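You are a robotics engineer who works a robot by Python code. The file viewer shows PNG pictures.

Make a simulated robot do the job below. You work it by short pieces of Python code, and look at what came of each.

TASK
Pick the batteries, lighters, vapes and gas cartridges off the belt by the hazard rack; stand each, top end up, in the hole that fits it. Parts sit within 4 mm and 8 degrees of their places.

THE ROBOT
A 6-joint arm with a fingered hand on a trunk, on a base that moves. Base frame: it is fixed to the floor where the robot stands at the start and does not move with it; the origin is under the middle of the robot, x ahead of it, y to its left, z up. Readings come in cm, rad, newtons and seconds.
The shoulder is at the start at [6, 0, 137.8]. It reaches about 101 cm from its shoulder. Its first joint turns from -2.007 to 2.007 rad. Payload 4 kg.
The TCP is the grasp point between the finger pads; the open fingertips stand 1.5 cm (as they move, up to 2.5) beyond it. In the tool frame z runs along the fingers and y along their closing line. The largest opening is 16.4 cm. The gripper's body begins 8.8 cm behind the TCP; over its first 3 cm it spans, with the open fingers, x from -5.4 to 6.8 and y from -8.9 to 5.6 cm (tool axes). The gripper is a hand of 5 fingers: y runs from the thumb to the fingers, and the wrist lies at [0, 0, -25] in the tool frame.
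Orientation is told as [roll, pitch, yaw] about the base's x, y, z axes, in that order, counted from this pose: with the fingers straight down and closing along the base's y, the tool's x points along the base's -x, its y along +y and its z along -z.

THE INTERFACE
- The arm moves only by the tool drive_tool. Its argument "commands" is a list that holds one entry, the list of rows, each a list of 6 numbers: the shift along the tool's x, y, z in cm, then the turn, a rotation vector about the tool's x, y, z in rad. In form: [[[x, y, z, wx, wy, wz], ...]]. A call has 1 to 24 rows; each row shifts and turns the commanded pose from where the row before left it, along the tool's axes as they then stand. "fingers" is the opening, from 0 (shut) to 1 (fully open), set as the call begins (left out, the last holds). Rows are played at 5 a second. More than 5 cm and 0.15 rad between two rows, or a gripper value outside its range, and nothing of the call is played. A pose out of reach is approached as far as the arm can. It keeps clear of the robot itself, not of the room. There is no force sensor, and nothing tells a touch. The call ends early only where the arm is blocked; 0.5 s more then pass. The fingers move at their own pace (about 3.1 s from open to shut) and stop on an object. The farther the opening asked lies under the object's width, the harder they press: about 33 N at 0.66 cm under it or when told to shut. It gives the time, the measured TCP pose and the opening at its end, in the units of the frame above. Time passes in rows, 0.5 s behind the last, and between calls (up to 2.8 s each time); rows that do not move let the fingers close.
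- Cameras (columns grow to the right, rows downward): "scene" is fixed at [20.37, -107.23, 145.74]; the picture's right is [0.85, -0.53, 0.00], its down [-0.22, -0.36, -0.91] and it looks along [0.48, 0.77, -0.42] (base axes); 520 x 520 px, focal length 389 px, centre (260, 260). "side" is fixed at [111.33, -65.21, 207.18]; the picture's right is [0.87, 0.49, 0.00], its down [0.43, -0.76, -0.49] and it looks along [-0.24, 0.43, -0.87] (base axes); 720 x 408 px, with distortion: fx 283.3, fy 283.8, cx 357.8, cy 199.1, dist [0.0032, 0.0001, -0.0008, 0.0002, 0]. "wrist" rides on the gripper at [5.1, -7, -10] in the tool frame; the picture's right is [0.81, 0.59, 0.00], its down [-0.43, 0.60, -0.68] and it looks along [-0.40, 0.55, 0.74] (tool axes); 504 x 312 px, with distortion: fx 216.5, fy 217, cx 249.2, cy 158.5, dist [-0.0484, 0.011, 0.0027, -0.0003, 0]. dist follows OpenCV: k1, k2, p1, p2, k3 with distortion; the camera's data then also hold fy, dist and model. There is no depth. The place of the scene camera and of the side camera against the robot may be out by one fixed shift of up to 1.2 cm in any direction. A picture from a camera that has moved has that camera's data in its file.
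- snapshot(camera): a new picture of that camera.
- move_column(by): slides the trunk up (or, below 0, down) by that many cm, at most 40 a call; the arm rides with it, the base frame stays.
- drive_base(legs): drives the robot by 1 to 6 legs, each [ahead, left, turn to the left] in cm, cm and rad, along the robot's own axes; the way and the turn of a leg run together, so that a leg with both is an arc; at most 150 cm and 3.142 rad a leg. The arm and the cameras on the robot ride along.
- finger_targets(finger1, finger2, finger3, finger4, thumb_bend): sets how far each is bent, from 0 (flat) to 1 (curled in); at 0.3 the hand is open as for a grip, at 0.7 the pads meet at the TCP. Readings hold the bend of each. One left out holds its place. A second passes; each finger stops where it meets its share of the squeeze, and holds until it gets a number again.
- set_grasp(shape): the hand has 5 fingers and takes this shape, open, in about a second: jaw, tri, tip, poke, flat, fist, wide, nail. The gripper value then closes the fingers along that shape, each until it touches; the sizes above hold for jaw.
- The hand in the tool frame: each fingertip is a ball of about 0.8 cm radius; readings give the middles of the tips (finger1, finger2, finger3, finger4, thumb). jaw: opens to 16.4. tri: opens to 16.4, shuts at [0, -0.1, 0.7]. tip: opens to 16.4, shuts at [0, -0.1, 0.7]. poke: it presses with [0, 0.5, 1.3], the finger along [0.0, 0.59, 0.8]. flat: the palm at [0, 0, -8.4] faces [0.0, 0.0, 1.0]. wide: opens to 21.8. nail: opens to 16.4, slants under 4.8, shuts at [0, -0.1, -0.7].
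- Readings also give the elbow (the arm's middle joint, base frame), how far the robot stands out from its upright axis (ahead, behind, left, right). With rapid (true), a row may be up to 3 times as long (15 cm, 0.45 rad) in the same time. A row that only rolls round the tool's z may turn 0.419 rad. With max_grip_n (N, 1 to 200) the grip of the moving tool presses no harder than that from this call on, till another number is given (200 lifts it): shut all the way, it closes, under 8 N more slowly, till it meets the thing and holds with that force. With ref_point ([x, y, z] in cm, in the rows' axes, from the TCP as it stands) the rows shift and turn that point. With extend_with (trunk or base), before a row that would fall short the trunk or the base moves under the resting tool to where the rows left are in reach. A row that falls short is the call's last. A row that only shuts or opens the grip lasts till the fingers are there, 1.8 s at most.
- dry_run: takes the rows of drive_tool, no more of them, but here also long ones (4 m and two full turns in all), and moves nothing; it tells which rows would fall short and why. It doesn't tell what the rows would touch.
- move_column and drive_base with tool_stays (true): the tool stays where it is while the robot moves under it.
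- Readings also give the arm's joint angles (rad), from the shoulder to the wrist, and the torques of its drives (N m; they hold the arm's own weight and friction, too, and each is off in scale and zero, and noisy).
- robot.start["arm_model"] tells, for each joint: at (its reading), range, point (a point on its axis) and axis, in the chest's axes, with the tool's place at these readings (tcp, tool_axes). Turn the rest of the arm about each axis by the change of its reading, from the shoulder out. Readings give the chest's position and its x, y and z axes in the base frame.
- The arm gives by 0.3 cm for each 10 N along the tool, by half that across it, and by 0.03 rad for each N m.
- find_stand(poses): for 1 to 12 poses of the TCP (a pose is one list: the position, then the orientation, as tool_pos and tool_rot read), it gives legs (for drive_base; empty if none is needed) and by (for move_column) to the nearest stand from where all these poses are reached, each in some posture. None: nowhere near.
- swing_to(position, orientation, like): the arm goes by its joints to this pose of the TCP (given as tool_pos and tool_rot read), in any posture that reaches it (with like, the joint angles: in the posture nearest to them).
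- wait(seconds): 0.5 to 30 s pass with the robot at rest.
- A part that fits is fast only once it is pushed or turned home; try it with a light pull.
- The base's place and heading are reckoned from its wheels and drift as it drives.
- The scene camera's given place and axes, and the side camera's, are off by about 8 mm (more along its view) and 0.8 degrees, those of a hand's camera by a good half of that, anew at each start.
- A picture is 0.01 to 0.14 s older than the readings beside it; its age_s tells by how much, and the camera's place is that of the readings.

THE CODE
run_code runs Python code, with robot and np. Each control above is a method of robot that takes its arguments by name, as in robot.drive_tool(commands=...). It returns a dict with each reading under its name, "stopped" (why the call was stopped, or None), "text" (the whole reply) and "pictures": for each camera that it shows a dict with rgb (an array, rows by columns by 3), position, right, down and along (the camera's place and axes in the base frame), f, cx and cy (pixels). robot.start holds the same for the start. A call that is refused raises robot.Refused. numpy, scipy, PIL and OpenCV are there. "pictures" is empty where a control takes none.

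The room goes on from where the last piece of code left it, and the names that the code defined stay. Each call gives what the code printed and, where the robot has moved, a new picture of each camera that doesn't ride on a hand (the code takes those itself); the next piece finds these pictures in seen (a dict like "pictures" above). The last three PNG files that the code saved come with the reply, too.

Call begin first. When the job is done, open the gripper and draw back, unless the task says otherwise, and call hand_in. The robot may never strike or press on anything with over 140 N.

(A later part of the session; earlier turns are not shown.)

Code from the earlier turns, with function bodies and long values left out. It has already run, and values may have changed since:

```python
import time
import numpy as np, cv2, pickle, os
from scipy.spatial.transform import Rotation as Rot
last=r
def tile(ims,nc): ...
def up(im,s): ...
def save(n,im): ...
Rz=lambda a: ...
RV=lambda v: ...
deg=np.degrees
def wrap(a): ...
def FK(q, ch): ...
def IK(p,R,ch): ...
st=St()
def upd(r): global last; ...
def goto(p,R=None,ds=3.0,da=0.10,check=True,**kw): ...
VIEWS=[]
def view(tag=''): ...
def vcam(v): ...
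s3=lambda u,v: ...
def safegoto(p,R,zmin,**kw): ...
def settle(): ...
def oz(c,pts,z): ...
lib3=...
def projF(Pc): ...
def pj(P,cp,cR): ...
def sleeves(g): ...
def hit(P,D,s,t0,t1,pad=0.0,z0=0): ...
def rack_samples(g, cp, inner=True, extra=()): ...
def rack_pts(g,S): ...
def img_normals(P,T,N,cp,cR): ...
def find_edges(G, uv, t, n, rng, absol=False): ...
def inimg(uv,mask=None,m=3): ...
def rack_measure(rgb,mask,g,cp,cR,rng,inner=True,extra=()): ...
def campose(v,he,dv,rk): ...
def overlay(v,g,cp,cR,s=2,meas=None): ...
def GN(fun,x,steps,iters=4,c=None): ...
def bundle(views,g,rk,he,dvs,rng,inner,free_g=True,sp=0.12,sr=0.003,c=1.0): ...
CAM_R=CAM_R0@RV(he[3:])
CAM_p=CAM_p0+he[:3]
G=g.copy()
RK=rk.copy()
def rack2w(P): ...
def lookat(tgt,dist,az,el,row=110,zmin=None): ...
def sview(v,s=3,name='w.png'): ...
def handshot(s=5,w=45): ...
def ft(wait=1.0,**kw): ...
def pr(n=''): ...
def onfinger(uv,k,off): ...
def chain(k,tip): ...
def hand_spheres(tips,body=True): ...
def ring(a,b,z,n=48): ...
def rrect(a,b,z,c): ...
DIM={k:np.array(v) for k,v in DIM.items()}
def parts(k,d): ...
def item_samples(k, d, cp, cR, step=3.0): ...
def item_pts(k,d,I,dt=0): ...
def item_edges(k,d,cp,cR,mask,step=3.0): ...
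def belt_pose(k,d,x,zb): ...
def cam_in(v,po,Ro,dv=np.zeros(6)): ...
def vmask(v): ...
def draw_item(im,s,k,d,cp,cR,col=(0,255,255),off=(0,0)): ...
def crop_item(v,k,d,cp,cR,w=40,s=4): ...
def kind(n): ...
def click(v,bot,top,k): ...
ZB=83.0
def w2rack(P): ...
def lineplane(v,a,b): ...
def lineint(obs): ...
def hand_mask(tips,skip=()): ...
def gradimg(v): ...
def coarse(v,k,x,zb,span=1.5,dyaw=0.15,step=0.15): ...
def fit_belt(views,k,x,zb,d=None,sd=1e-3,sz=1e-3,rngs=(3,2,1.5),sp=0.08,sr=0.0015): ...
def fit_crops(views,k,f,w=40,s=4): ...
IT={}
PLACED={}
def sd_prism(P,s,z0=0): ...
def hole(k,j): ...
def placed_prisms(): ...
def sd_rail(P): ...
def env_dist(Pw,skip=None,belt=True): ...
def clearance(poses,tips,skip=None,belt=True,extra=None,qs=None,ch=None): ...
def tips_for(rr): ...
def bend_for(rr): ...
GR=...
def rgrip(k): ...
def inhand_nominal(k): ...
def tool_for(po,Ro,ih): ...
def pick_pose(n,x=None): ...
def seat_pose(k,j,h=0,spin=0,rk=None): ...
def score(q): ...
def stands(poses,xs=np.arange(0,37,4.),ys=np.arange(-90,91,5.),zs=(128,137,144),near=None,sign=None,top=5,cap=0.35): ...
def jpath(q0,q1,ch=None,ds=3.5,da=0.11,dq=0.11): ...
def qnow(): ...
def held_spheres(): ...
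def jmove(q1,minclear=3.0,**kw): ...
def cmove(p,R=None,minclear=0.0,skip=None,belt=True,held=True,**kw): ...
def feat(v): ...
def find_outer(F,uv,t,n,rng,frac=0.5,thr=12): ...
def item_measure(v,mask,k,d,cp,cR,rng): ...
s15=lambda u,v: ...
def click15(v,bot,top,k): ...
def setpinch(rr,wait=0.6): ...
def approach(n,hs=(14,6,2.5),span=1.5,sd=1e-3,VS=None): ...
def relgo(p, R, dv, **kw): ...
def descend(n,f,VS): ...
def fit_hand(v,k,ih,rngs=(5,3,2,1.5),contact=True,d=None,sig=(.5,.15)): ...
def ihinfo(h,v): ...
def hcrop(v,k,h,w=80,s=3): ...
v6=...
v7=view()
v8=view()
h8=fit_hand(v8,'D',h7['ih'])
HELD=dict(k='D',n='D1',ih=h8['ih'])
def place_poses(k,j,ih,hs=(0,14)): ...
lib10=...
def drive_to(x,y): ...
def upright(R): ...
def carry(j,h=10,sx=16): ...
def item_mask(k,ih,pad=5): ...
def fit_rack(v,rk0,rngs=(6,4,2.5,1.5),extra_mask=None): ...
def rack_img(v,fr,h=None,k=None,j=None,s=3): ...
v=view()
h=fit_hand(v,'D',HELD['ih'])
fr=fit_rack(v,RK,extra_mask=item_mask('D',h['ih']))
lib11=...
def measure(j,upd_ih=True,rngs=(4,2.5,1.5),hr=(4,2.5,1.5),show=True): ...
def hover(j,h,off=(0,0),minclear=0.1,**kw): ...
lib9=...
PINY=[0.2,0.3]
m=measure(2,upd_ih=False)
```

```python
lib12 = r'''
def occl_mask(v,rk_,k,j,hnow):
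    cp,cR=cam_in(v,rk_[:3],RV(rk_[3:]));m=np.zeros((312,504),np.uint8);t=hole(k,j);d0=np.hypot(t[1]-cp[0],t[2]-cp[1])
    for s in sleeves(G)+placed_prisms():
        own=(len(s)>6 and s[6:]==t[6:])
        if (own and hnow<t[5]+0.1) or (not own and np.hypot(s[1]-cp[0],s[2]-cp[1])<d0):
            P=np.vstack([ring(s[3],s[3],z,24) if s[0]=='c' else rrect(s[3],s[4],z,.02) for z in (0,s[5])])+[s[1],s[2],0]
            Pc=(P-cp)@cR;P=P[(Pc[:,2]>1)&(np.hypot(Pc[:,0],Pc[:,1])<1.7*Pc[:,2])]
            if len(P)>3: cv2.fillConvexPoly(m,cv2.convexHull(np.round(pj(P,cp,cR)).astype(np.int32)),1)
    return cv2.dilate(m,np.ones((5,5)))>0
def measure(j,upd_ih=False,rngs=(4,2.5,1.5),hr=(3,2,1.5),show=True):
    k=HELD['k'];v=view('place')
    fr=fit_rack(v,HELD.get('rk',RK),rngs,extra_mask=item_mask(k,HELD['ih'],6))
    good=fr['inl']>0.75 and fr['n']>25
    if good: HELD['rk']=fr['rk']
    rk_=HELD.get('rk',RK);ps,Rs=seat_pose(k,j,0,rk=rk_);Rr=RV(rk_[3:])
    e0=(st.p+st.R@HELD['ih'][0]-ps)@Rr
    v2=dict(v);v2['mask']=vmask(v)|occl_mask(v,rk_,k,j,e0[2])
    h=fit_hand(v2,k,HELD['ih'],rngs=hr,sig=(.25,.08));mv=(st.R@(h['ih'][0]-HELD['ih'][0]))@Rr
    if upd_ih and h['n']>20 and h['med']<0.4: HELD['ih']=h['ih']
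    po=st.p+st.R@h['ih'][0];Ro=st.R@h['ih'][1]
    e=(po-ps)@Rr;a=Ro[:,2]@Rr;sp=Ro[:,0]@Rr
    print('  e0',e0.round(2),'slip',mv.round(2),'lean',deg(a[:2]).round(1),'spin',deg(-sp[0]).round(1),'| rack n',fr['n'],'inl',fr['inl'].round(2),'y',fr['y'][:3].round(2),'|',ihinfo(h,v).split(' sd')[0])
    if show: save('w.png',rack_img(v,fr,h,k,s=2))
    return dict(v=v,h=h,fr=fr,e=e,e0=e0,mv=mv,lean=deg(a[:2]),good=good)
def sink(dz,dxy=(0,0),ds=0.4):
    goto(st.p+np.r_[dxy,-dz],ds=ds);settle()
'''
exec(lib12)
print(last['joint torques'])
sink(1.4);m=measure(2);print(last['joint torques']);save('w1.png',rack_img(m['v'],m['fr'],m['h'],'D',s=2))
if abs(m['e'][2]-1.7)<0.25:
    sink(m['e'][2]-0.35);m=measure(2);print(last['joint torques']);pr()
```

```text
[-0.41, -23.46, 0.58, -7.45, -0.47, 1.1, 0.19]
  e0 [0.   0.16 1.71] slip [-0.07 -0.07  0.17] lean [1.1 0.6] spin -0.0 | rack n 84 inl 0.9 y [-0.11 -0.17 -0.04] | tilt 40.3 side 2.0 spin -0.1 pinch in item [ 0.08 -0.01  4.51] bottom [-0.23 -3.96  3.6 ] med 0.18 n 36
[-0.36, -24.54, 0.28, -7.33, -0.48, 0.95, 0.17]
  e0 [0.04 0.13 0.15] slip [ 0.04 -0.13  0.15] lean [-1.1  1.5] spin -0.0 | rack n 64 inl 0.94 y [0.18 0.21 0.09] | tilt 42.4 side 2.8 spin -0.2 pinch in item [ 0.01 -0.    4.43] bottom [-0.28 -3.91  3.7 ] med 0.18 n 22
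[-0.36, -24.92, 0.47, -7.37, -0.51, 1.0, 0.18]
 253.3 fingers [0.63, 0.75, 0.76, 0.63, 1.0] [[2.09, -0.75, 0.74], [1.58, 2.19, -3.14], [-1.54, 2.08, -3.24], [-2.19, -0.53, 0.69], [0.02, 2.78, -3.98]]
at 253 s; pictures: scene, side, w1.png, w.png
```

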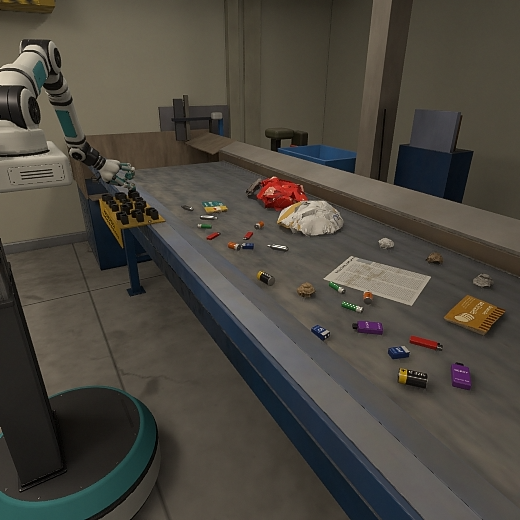

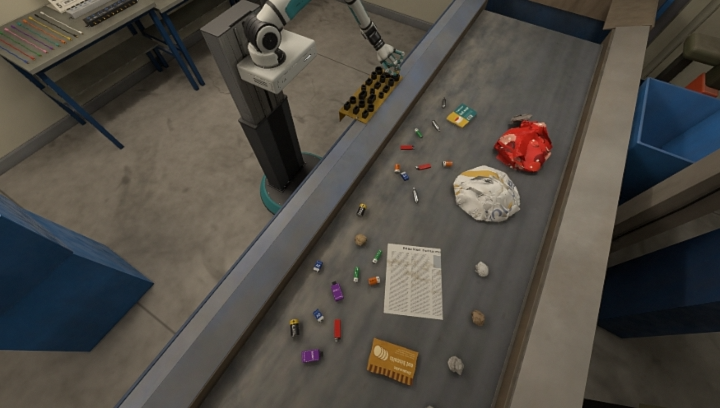

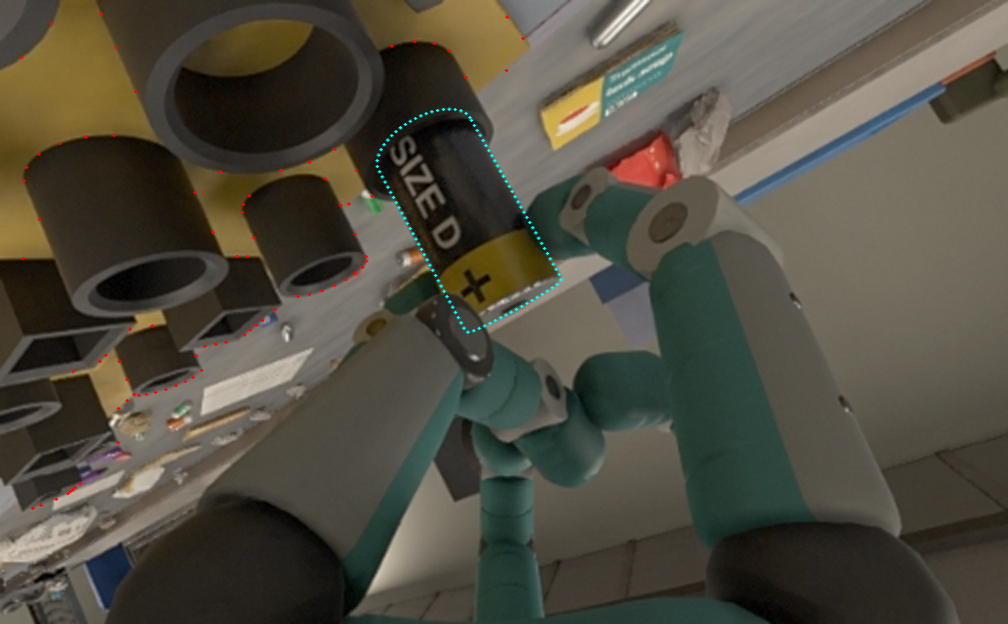

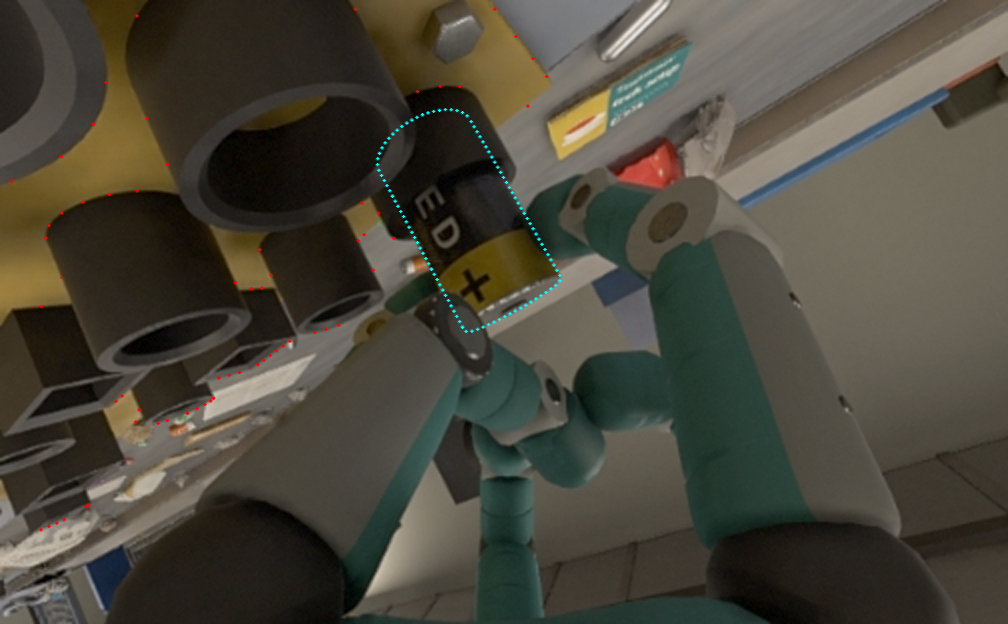

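```python
def release(j,opn=0.45):
    global HELD
    k=HELD['k'];setpinch(rgrip(k)+opn,wait=0.5);pr('open');v1=view('rel')
    rk_=HELD['rk'];HELD=None
    d=np.array([-0.35,0,1.]);goto(st.p+d*3.5,ds=0.9);settle();v2=view('rel')
    PLACED[(k,j)]=1;goto(st.p+[0,0,12],ds=3)
    ims=[]
    for v in (v1,v2):
        fr=fit_rack(v,rk_);ps,Rs=seat_pose(k,j,0,rk=fr['rk']);im=rack_img(v,fr,s=2);draw_item(im,2,k,DIM[k],*cam_in(v,ps,Rs));ims.append(im[:440,250:1000])
    save('r.png',tile(ims,2))
release(2)
```

```text
open 254.8 fingers [0.59, 0.75, 0.76, 0.59, 1.0] [[2.93, -0.85, 0.75], [1.58, 2.19, -3.14], [-1.54, 2.08, -3.24], [-2.93, -0.85, 0.57], [0.02, 2.78, -3.98]]
at 258 s; pictures: scene, side, r.png
```

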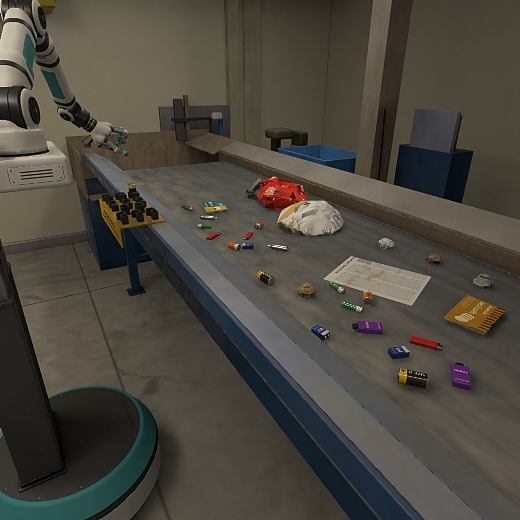

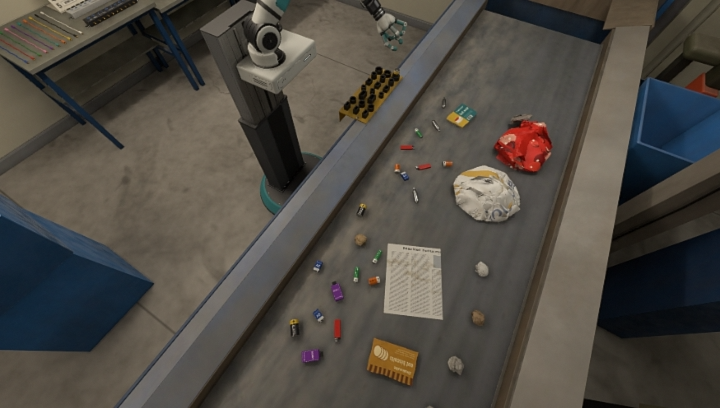

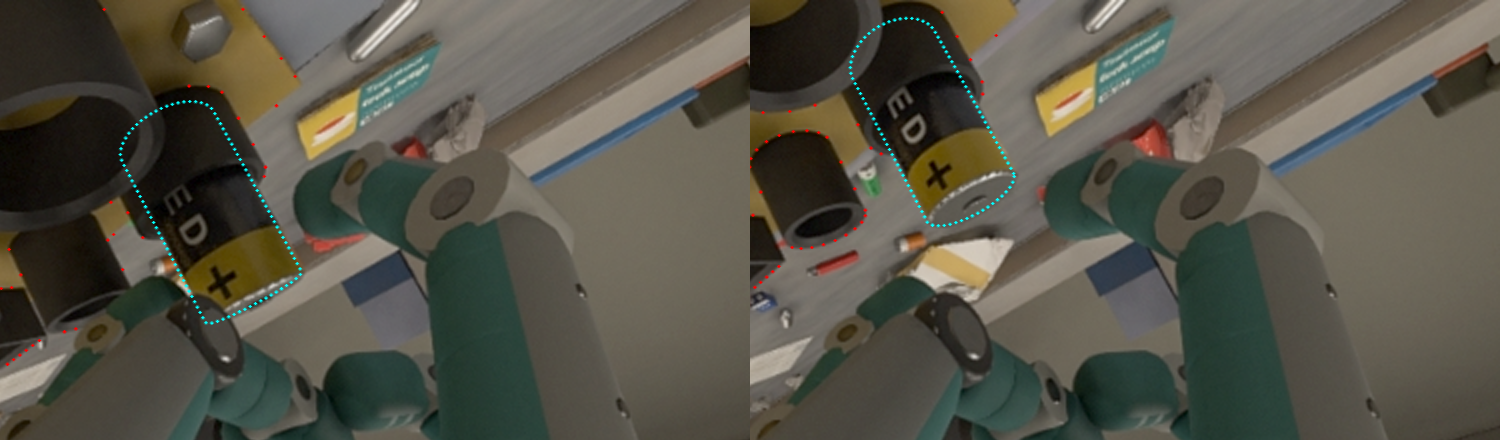

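```python
lib13 = r'''
QC=np.array([0,0.62,0,1.55,0,np.pi-0.62-1.55,0])
def pick_stand(p,R,hs=(0,8,18),cap=0.33,xmax=36.1):
    S=stands([(p+[0,0,h],R) for h in hs],xs=np.arange(12,xmax,2.),ys=np.arange(-80,101,4.),zs=(st.ch[2],),sign=0,top=1,cap=cap)
    return S[0] if S else None
def tocarry(q1=None,q7=None):
    q=qnow();qq=QC.copy();qq[0]=q[0];Ru=upright(st.R)
    qq[6]=np.clip(wrap(np.arctan2(Ru[1,0],Ru[0,0])*-1+np.pi/2-q[0]+st.ch[3]),-2.85,2.85)
    if abs(qq[6]-q[6])>np.pi: qq[6]=np.sign(q[6])*2.85
    if np.abs(q-qq).max()>0.1: jmove(qq)
    if q1 is not None:
        qq[0]=q1;qq[6]=np.clip(q7,-2.85,2.85);jmove(qq)
def goabove(p,R,h=18,hs=(0,8,18)):
    s=pick_stand(p,R,hs);assert s is not None,'no stand';print(' stand',s[2],round(s[1],2),s[4])
    q=IK(p+[0,0,h],R,s[2])[0]
    tocarry(q[0],q[6]+0.7*q[4]);drive_to(*s[2][:2]);jmove(IK(p+[0,0,h],R,st.ch)[0],minclear=2)
def gopick(n,opn=0.9,**kw):
    k=kind(n);p,R=pick_pose(n);print(n,clearance([(p,R)],tips_for(rgrip(k)+opn),skip=n))
    goabove(p,R);setpinch(rgrip(k)+opn,wait=0);return approach(n,**kw)
def grab(n,f,VS,sq=0.65,tol=0.22):
    global HELD
    k=kind(n);f,e=descend(n,f,VS)
    if abs(st.R[:,0]@e)>tol or abs(e[2])>0.12 or np.abs(e).max()>0.35:
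        goto(st.p+e,ds=0.5);settle();VS.append(view(n));f=fit_belt(VS,k,f['x'],f['zb'],sz=0.1)
        p,R=tool_for(*belt_pose(k,DIM[k],f['x'],f['zb']),inhand_nominal(k));e=p-st.p-f['dv'][-1][:3];print(' corrected',e)
    v0=VS[-1];dv=f['dv'][-1];po,Ro=belt_pose(k,DIM[k],f['x'],f['zb']);Rt=RV(dv[3:])@v0['R'];ih=(Rt.T@(po-v0['p']-dv[:3]),Rt.T@Ro)
    setpinch(rgrip(k)-sq,wait=0.8);pr(' shut');v1=view(n)
    PINY[:]=[((v1['tips'][0]+v1['tips'][3])/2-ih[0])@ih[1][:,1],0.12]
    h1=fit_hand(v1,k,ih);print(' ',ihinfo(h1,v1))
    goto(st.p+[0,0,3],ds=0.8);settle();v2=view(n);h2=fit_hand(v2,k,h1['ih'],rngs=(8,5,3,2,1.5));print(' ',ihinfo(h2,v2));pr(' lifted')
    HELD=dict(k=k,n=n,ih=h2['ih'],v=v2,x0=IT.pop(n))
    save('g.png',tile([crop_item(v0,k,DIM[k],ih[1].T@(CAM_p-ih[0]),ih[1].T@CAM_R,80,3),hcrop(v1,k,h1),hcrop(v2,k,h2)],3))
    return h2
'''
exec(lib13)
f,VS=gopick('C2',sd=0.05)
```

```text
C2 {'rail': 20.29, 'plate': 27.5, 'belt': 0.44, 'trash': 1.68, 'item': 0.93}
 stand [ 32.    52.   137.81   0.  ] 0.35 [0.361 1.527 0.    0.965 1.029 0.503 1.36 ]
 h 14 x [110.56   37.832] -152.1 zb 83.0 d [1.287 1.29  4.652] med 0.12 [24] dv [ 0. -0.  0.]
 h 6 x [110.481  37.847] -151.9 zb 83.0 d [1.29  1.29  4.642] med 0.17 [24, 45] dv [ 0.062 -0.014 -0.003]
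 h 2.5 x [110.51   37.879] -151.5 zb 83.05 d [1.306 1.29  4.626] med 0.16 [24, 45, 66] dv [-0.036 -0.097 -0.051]
at 280 s; pictures: scene, side, c.png, w.png
```

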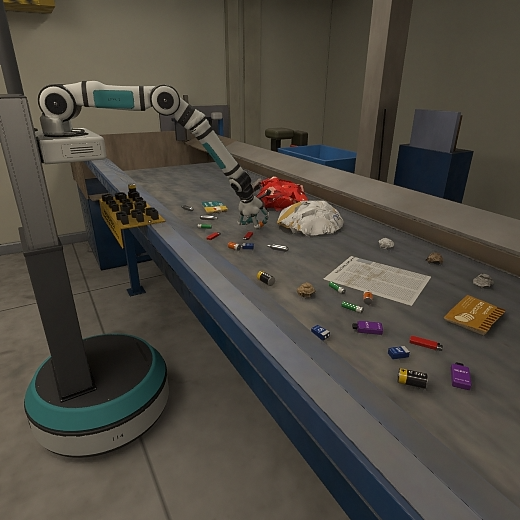

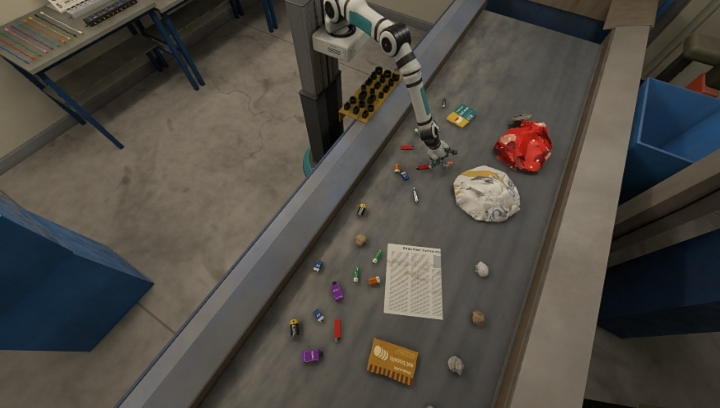

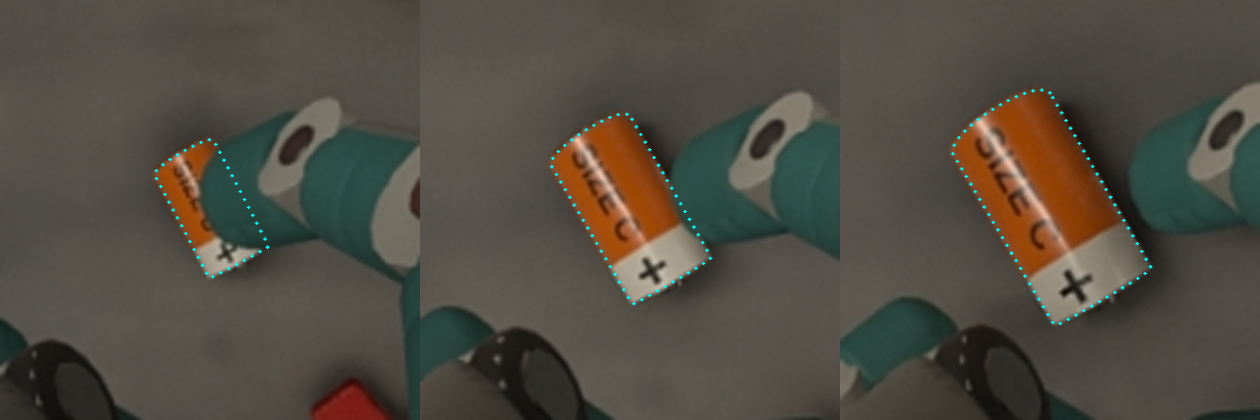

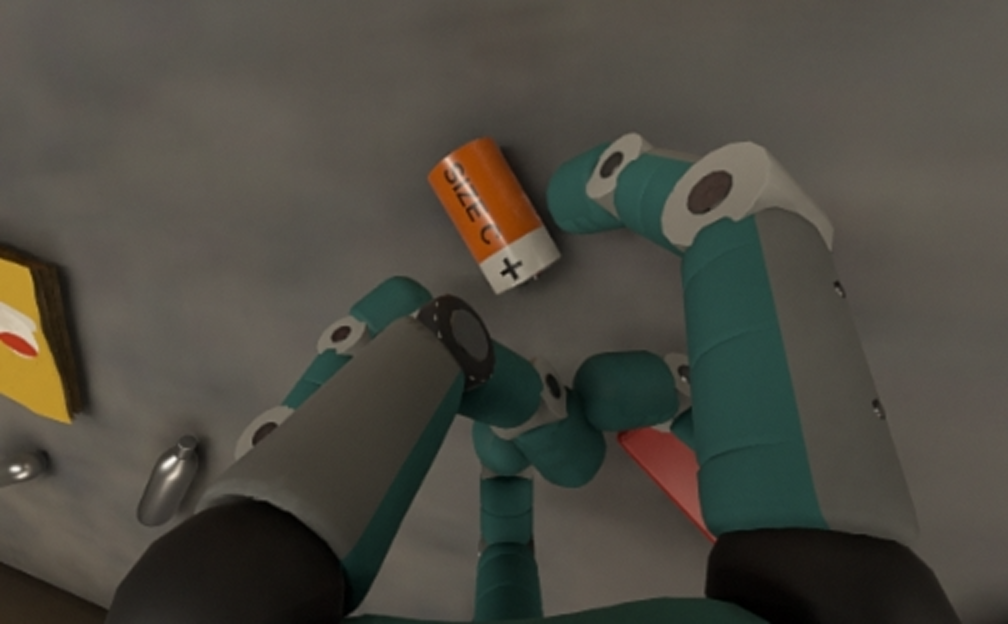

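```python
DIM['C']=np.array([1.295,1.295,4.64]);GR['C']=(32,3.6,0.07);GR['D']=(32,4.6,0.07);GR['gas']=(28,5.3,0.07)
lib14 = r'''
def patch_shift(va_,vb_,k,ih,occl=None):
    m=item_mask(k,ih,0)&~vmask(va_);m=cv2.erode(m.astype(np.uint8),np.ones((3,3)))>0
    if occl is not None: m&=~occl
    ys,xs=np.nonzero(m)
    if len(ys)<60: return None
    A=feat(va_)[ys,xs];A=A-A.mean(0);best=(-1,)
    for dy in range(-8,9):
        for dx in range(-8,9):
            B=feat(vb_)[np.clip(ys+dy,0,311),np.clip(xs+dx,0,503)];B=B-B.mean(0);c=(A*B).sum()/np.sqrt((A*A).sum()*(B*B).sum())
            if c>best[0]: best=(round(float(c),2),dx,dy)
    return best
def align(j):
    k=HELD['k'];top=hole(k,j)[5];ihs=[]
    v=view('hover');h=fit_hand(v,k,HELD['ih'],rngs=(6,4,2.5,1.5));print(' ',ihinfo(h,v),patch_shift(HELD['v'],v,k,HELD['ih']))
    assert h['n']>25 and h['med']<0.45,'in-hand fit poor'
    HELD['ih']=h['ih'];HELD['v']=v;im0=hcrop(v,k,h,75,3)
    fr=fit_rack(v,RK,(8,6,4,2.5,1.5),item_mask(k,h['ih']));print('  rack',fr['n'],fr['inl'].round(2),fr['y'])
    if fr['inl']>0.75 and fr['n']>25: HELD['rk']=fr['rk']
    hover(j,top+2.6,ds=1.5);m=measure(j,rngs=(7,4,2.5,1.5),show=False)
    if not m['good']: save('w.png',rack_img(m['v'],m['fr'],m['h'],k,s=2));raise RuntimeError('rack fit poor')
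    im1=hcrop(m['v'],k,m['h'],75,3)
    for it in range(4):
        hover(j,top+0.6,ds=1.0);m=measure(j,show=False)
        if np.abs(m['e0'][:2]).max()<0.1: break
    save('a.png',tile([im0,im1,hcrop(m['v'],k,m['h'],75,3)],3));save('w.png',rack_img(m['v'],m['fr'],m['h'],k,s=2))
    HELD['m']=m;return m
def hend(j,lim=0.0):
    k=HELD['k']
    for h in np.arange(0.25,2.5,0.1):
        cl=clearance([tool_for(*seat_pose(k,j,h),HELD['ih'])],tips_for(rgrip(k)+0.3))
        if min(cl.values())>lim: return h
def insert(j,he_=None):
    k=HELD['k'];top=hole(k,j)[5];m=HELD['m'];v0=m['v'];he_=hend(j) if he_ is None else he_;ims=[];Rr=RV(HELD['rk'][3:])
    for h in ([top-0.6,he_] if he_<top-0.9 else [he_]):
        sink(m['e0'][2]-h,-(Rr@m['e0'])[:2]*0.6);m=measure(j,show=False);HELD['m']=m
        ps=patch_shift(v0,m['v'],k,HELD['ih'],occl_mask(m['v'],HELD['rk'],k,j,h));print('  h',round(h,2),'patch',ps,'tq',last['joint torques'][1],last['joint torques'][5])
        im=rack_img(m['v'],m['fr'],s=2);draw_item(im,2,k,DIM[k],HELD['ih'][1].T@(CAM_p-HELD['ih'][0]),HELD['ih'][1].T@CAM_R);ims.append(im[:440,100:850]);save('i.png',tile(ims,2))
        if abs(m['e0'][2]-h)>0.3 or (ps is not None and (max(abs(ps[1]),abs(ps[2]))>2 or ps[0]<0.6)): print('CHECK: may be caught');return False
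    return True
'''
exec(lib14)
grab('C2',f,VS);carry(2);m=align(2);print(hend(2))
```

```text
at grasp: err world [ 0.052 -0.031  0.127] tool x 0.052 n 80 med 0.27
 corrected [-0.04  -0.146 -0.067]
 shut 284.6 fingers [0.64, 0.75, 0.76, 0.64, 1.0] [[1.78, -0.39, 0.78], [1.58, 2.19, -3.14], [-1.54, 2.08, -3.24], [-1.81, -0.54, 0.79], [0.02, 2.78, -3.98]]
  tilt 30.2 side -1.5 spin -0.1 pinch in item [-0.04 -0.01  3.52] bottom [ 0.11 -3.51  2.54] med 0.31 n 56 sd [0.03  0.038 0.048 0.021 0.015]
  tilt 36.1 side 1.4 spin -0.1 pinch in item [-0.13  0.02  3.53] bottom [-0.01 -3.21  2.84] med 0.24 n 56 sd [0.025 0.03  0.033 0.015 0.014]
 lifted 286.3 fingers [0.64, 0.75, 0.76, 0.65, 1.0] [[1.78, -0.39, 0.78], [1.58, 2.19, -3.14], [-1.54, 2.08, -3.24], [-1.89, -0.35, 0.71], [0.02, 2.78, -3.98]]
 carry {'rail': 12.55, 'plate': 12.05, 'belt': 37.69, 'sleeve': 9.8, 'placed': 25.17, 'trash': 50.09, 'item': 32.6} [-1.236  0.829  0.     1.665 -1.388  0.89   2.353]
  tilt 33.3 side -1.2 spin -0.1 pinch in item [-0.05  0.    3.55] bottom [ 0.06 -3.33  2.7 ] med 0.39 n 56 sd [0.031 0.035 0.039 0.018 0.017] (0.55, 0, 0)
  rack 19 1.0 [-0.195 -0.207 -0.001 -0.    -0.001 -0.003]
  e0 [-0.11  0.41  5.24] slip [-0.04  0.02 -0.01] lean [ 0.9 -0.6] spin -0.1 | rack n 26 inl 0.77 y [ 0.09 -0.25 -0.16] | tilt 32.8 side -1.7 spin -0.1 pinch in item [-0.04 -0.    3.56] bottom [ 0.09 -3.36  2.67] med 0.36 n 54
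  e0 [ 0.07 -0.04  2.89] slip [-0.19  0.09 -0.06] lean [ 2.7 -0.4] spin -0.0 | rack n 19 inl 0.95 y [-0.1   0.6   0.16] | tilt 30.4 side -1.9 spin -0.2 pinch in item [-0.09 -0.    3.62] bottom [ 0.15 -3.48  2.57] med 0.62 n 57
0.8499999999999999
at 307 s; pictures: scene, side, g.png, a.png, w.png
```

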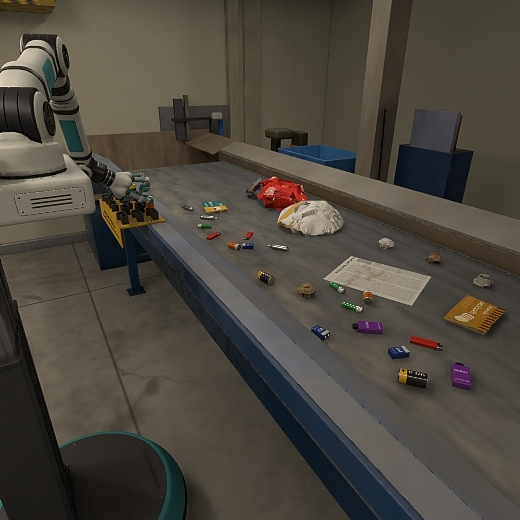

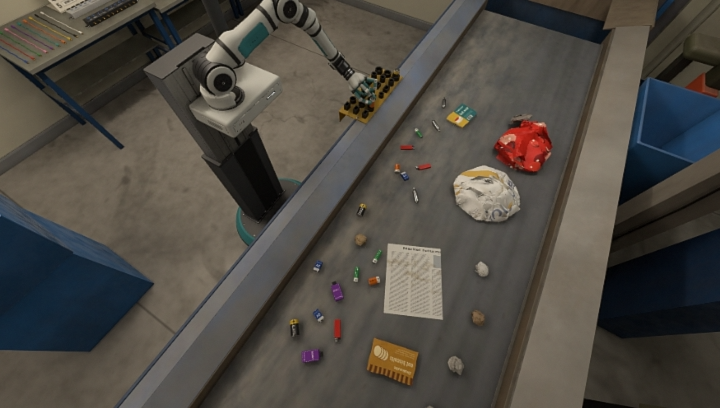

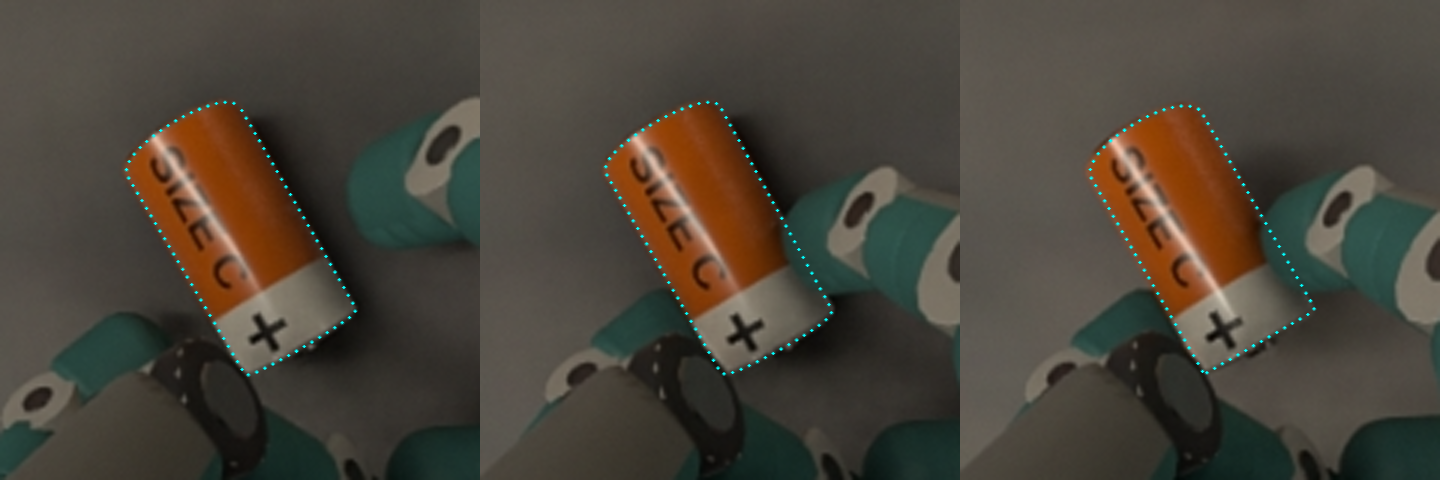

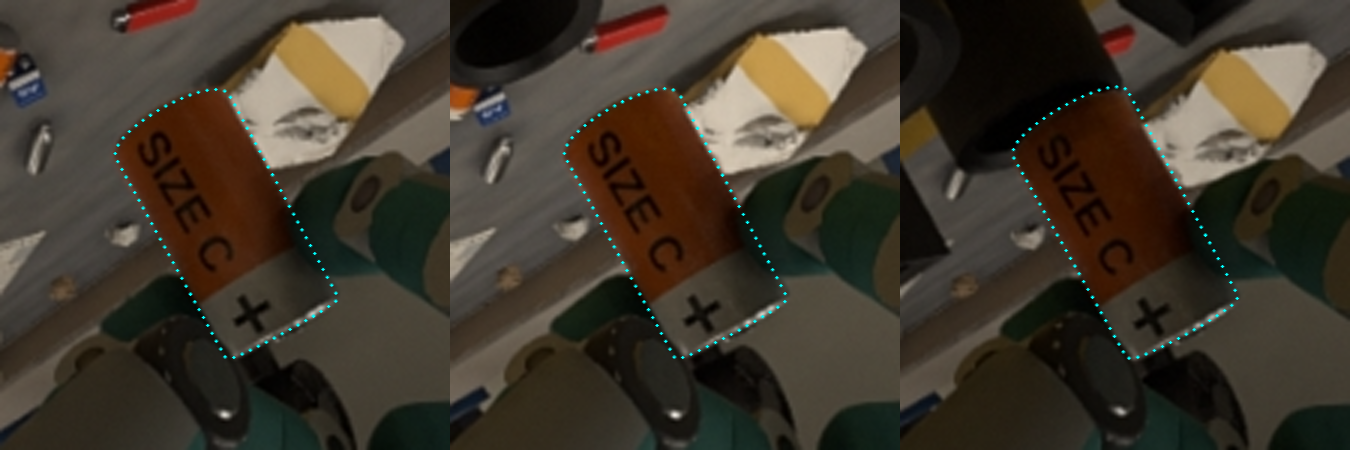

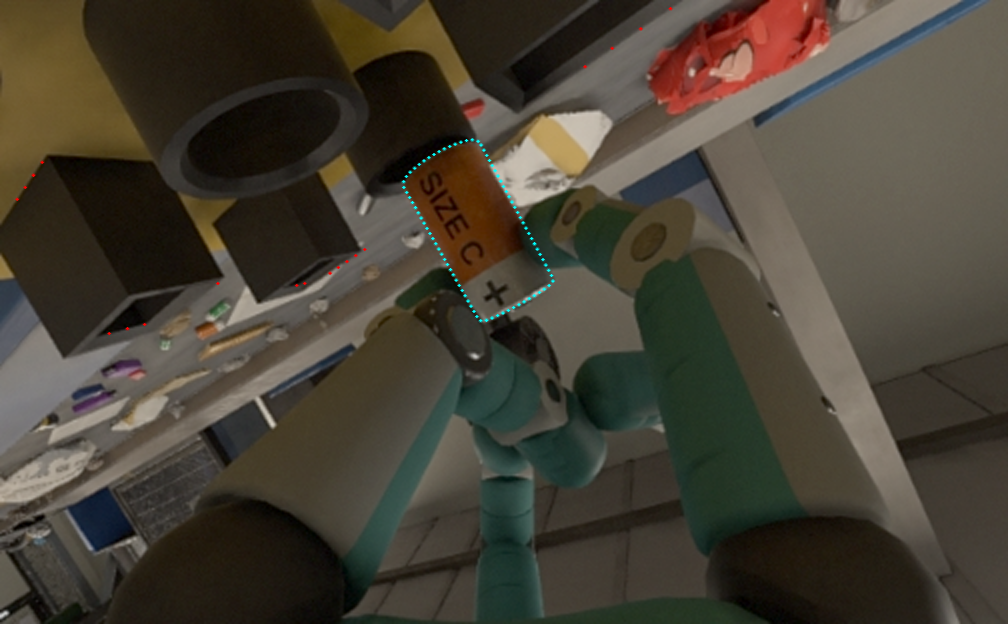

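```python
lib3b=lib3.replace("np.linspace(0,2*np.pi,20,endpoint=False);U=","np.linspace(0,2*np.pi,36,endpoint=False);U=").replace("np.linspace(-.7,.7,6)","np.linspace(-.8,.8,11)").replace("np.linspace(-.55,.55,4)","np.linspace(-.7,.7,7)").replace("for z in (.3,.7): S.append","for z in np.linspace(.12,.88,7): S.append")
lib3b=lib3b.replace("""    for sg in(-1,1):
        for t in np.linspace(-.95,.95,30)""","""        if kind=='r':
            for sx in(-1,1):
                for sy in(-1,1):
                    fx=sx*v[0]-a;fy=sy*v[1]-b
                    if fx*fy<0:
                        w_=v-[sx*a,sy*b];nn=np.array([-w_[1],w_[0]])/np.linalg.norm(w_);nn*=np.sign(nn@[sx*a,sy*b])
                        for z in np.linspace(.12,.88,7): S.append((i,sx,sy,z,0));T.append((0,0,1));N.append((nn[0],nn[1],0))
    for sg in(-1,1):
        for t in np.linspace(-.95,.95,60)""").replace("np.linspace(-.9,.9,12)","np.linspace(-.9,.9,24)")
lib3b=lib3b.replace("f=rgb.astype(float);L=","f=np.sqrt(rgb.astype(float)*100)*1.6;L=").replace("ok=b>np.where(S[:,4]==1,8,15)","ok=b>np.where(S[:,4]==1,8,11)").replace("-99,99,0.25);h2","-99,99,0.15);h2")
exec(lib3b)
ims=[]
for vv in VIEWS[-3:]:
    fr=fit_rack(vv,RK,(7,4,2.5,1.5),item_mask('C',HELD['ih'],6));print(fr['n'],fr['inl'].round(2),fr['med'].round(2),fr['y'],fr['sd'],fr['rk'])
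    po=vv['p']+vv['R']@HELD['ih'][0];print('   e0',(po-seat_pose('C',2,0,rk=fr['rk'])[0])@RV(fr['rk'][3:]))
save('w.png',rack_img(vv,fr,s=3))
vv=VS[-1];h=fit_hand(vv,'C',inhand_nominal('C'),contact=False);print(ihinfo(h,vv))
vw=VIEWS[-4];h2=fit_hand(vw,'C',HELD['ih'],contact=False);print(ihinfo(h2,vw))
save('c.png',tile([hcrop(vv,'C',h,55,7),hcrop(vw,'C',h2,55,7)],2))
```

```text
42 0.9 0.16 [-0.202 -0.201 -0.013 -0.    -0.002 -0.003] [0.046 0.061 0.053 0.003 0.002 0.005] [56.601 52.825 96.721  0.001 -0.    -0.042]
   e0 [-0.194  0.06  10.038]
50 0.86 0.27 [ 0.101 -0.244 -0.177  0.001 -0.003 -0.001] [0.059 0.052 0.04  0.003 0.002 0.006] [56.891 52.79  96.566  0.002 -0.002 -0.041]
   e0 [-0.126  0.403  5.251]
50 0.76 0.19 [-0.042 -0.12  -0.007  0.005  0.    -0.009] [0.028 0.025 0.013 0.002 0.002 0.004] [56.803 52.971 96.797  0.006  0.002 -0.048]
   e0 [ 0.212 -0.183  2.736]
tilt 34.4 side 1.1 spin -0.0 pinch in item [-0.17  0.19  3.15] bottom [ 0.1  -3.54  2.59] med 0.17 n 79 sd [0.021 0.034 0.037 0.026 0.01 ]
tilt 34.2 side 1.3 spin -0.1 pinch in item [-0.1   0.15  3.56] bottom [-0.03 -3.23  2.87] med 0.24 n 56 sd [0.025 0.041 0.042 0.036 0.018]
at 307 s; pictures: w.png, c.png
```

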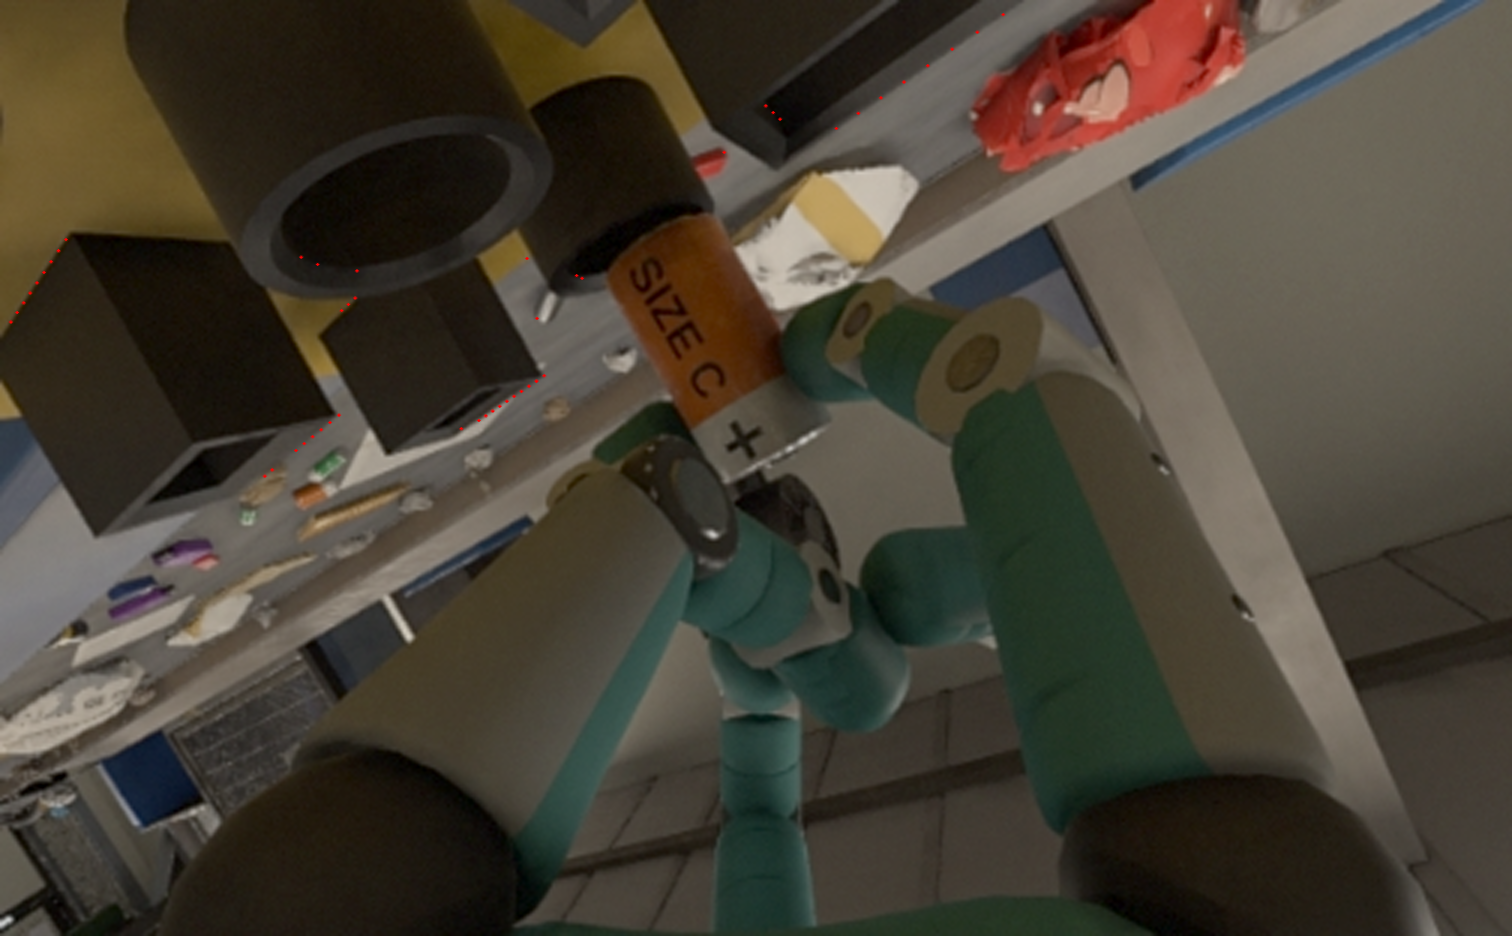

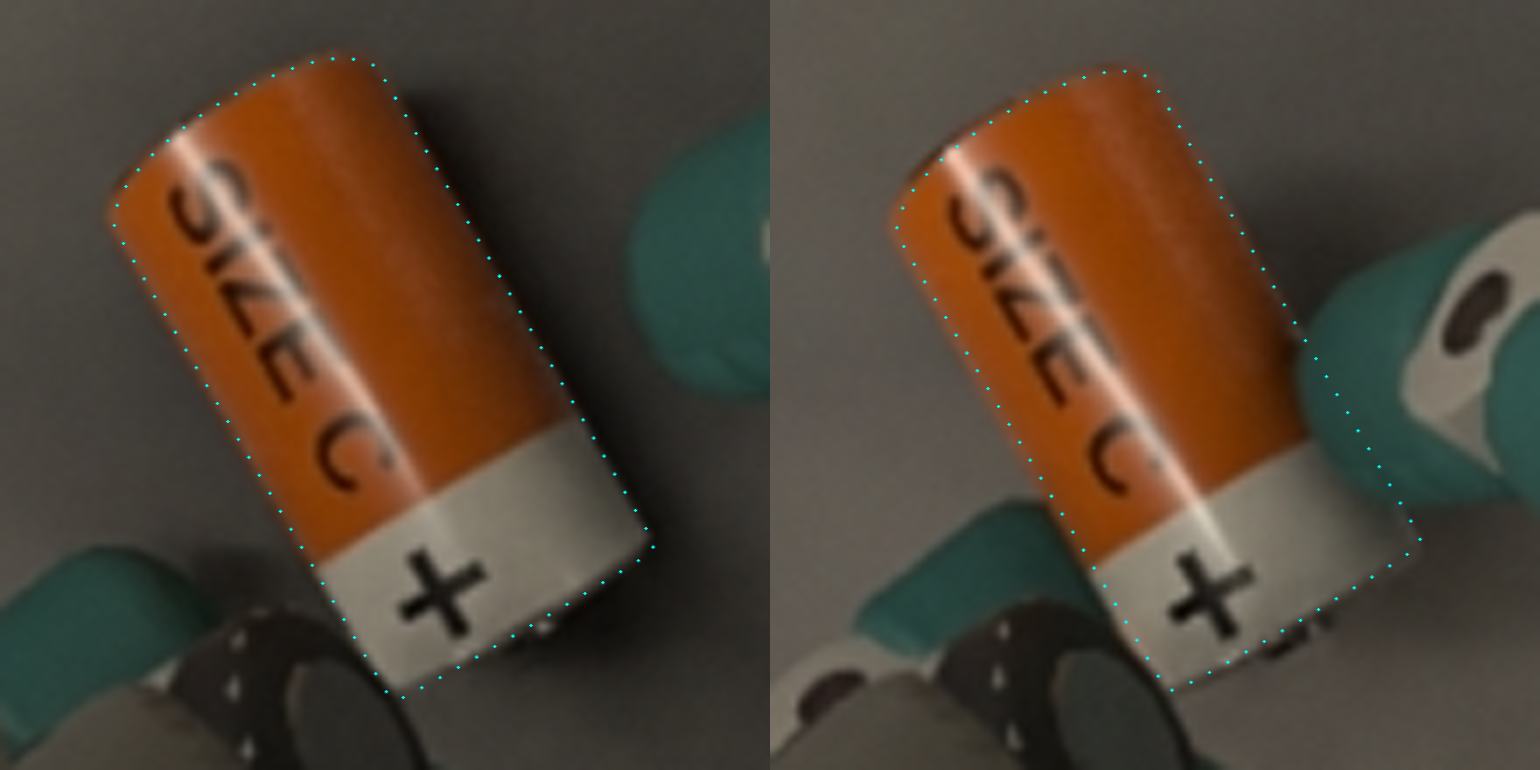

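```python
lib15 = r'''
def rack_coarse(v,rk0,mk,span=(0.9,0.9,0.5),step=0.1):
    cp,cR=cam_in(v,rk0[:3],RV(rk0[3:]));S,T,N=rack_samples(G,cp,False,placed_prisms());ok=S[:,0]>=0;S,T,N=S[ok],T[ok],N[ok];P=rack_pts(G,S)
    Pc=(P-cp)@cR;ok=(Pc[:,2]>3)&(np.hypot(Pc[:,0],Pc[:,1])<1.5*Pc[:,2]);T,N,P=T[ok],N[ok],P[ok]
    uv,t,n=img_normals(P,T,N,cp,cR);ok=inimg(uv,mk);P,n=P[ok],n[ok]
    if len(P)<12: return rk0,0
    if len(P)>300: sel=np.random.RandomState(0).choice(len(P),300,False);P,n=P[sel],n[sel]
    f=np.sqrt(v['rgb'].astype(np.float32)*100)*1.6;L=cv2.GaussianBlur(f[...,0]*.6+f[...,1]*.4,(0,0),1.6)
    gx,gy=cv2.Sobel(L,cv2.CV_32F,1,0)/8,cv2.Sobel(L,cv2.CV_32F,0,1)/8;gx[mk]=0;gy[mk]=0
    O=np.stack(np.meshgrid(*[np.arange(-s,s+1e-6,step) for s in span]),-1).reshape(-1,3)
    U=pj(P[None]+O[:,None],cp,cR);ij=np.clip(np.round(U).astype(int),0,[503,311])
    gn=gx[ij[...,1],ij[...,0]]*n[:,0]+gy[ij[...,1],ij[...,0]]*n[:,1]
    sc=np.clip(gn,-2,5).mean(1)-0.1*(O*O).sum(1);j=np.argmax(sc)
    return np.r_[rk0[:3]+RV(rk0[3:])@O[j],rk0[3:]],sc[j]
def fit_rack(v,rk0,rngs=(4,2.5,1.5),extra_mask=None,span=(0.7,0.7,0.5)):
    mk=vmask(v) if extra_mask is None else vmask(v)|extra_mask;sg=np.r_[.3,.3,0.2,0.003,0.003,0.005]
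    c0=v['p'].copy();rk1,sc=rack_coarse(v,rk0,mk,span);y=np.r_[rk1[:3]-rk0[:3],0,0,0]
    def rkof(y):
        Rr=RV(y[3:]);return np.r_[c0+Rr@(rk0[:3]-c0)+y[:3],Rot.from_matrix(Rr@RV(rk0[3:])).as_rotvec()]
    def cam(y):
        r_=rkof(y);return cam_in(v,r_[:3],RV(r_[3:]))
    for rng in rngs[-3:]:
        S,m,n=rack_measure(v['rgb'],mk,G,*cam(y),rng,False,placed_prisms());P=rack_pts(G,S)
        def fun(y):
            r=((pj(P,*cam(y))-m)*n).sum(1);return np.r_[r,y/sg],np.r_[np.ones(len(r),bool),np.zeros(6,bool)]
        y,H=GN(fun,y,np.full(6,1e-4),3,c=rng*.3)
    r,rb=fun(y);r=np.abs(r[rb]);rk_=rkof(y)
    return dict(rk=rk_,y=y,med=np.median(r) if len(r) else 9,inl=(r<0.7).mean() if len(r) else np.float64(0),n=len(S),cam=cam(y),sd=np.sqrt(np.diag(np.linalg.inv(H))),uv=pj(P,*cam(y)),sc=sc)
'''
exec(lib15)
for vv in VIEWS[-3:]:
    t0=time.time();fr=fit_rack(vv,RK,extra_mask=item_mask('C',HELD['ih'],6),span=(1,1,.5));print(fr['n'],fr['inl'].round(2),fr['med'].round(2),fr['sc'].round(2),fr['y'],fr['sd'],fr['rk'],time.time()-t0)
    po=vv['p']+vv['R']@HELD['ih'][0];print('   e0',(po-seat_pose('C',2,0,rk=fr['rk'])[0])@RV(fr['rk'][3:]),vv['p'],FK(vv['q'],vv['ch'])[0],vv['ch'])
save('w.png',rack_img(vv,fr,s=3))
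```

```text
80 0.92 0.18 4.83 [-0.228 -0.848  0.005  0.    -0.001 -0.005] [0.046 0.052 0.051 0.003 0.002 0.004] [56.59  52.191 96.745  0.001  0.    -0.044] 0.2601473331451416
   e0 [-0.195  0.707 10.019] [ 61.28  40.91 111.03] [ 61.247  41.062 111.394] [ 15.85  -10.85  137.89   -0.021]
138 0.96 0.22 4.72 [-0.089 -0.791  0.012  0.004 -0.001 -0.008] [0.025 0.02  0.019 0.002 0.002 0.002] [56.757 52.296 96.793  0.004  0.001 -0.048] 0.5835611820220947
   e0 [0.047 0.951 5.06 ] [ 61.49  41.41 106.07] [ 61.29   41.555 106.443] [ 15.85  -10.84  137.89   -0.021]
137 0.96 0.28 4.57 [-0.106 -0.741  0.008  0.003  0.    -0.007] [0.018 0.014 0.013 0.001 0.002 0.002] [56.721 52.333 96.795  0.004  0.002 -0.047] 0.26709747314453125
   e0 [0.247 0.447 2.719] [ 61.61  40.98 103.72] [ 61.49   41.018 104.124] [ 15.85  -10.84  137.89   -0.021]
at 307 s; pictures: w.png
```

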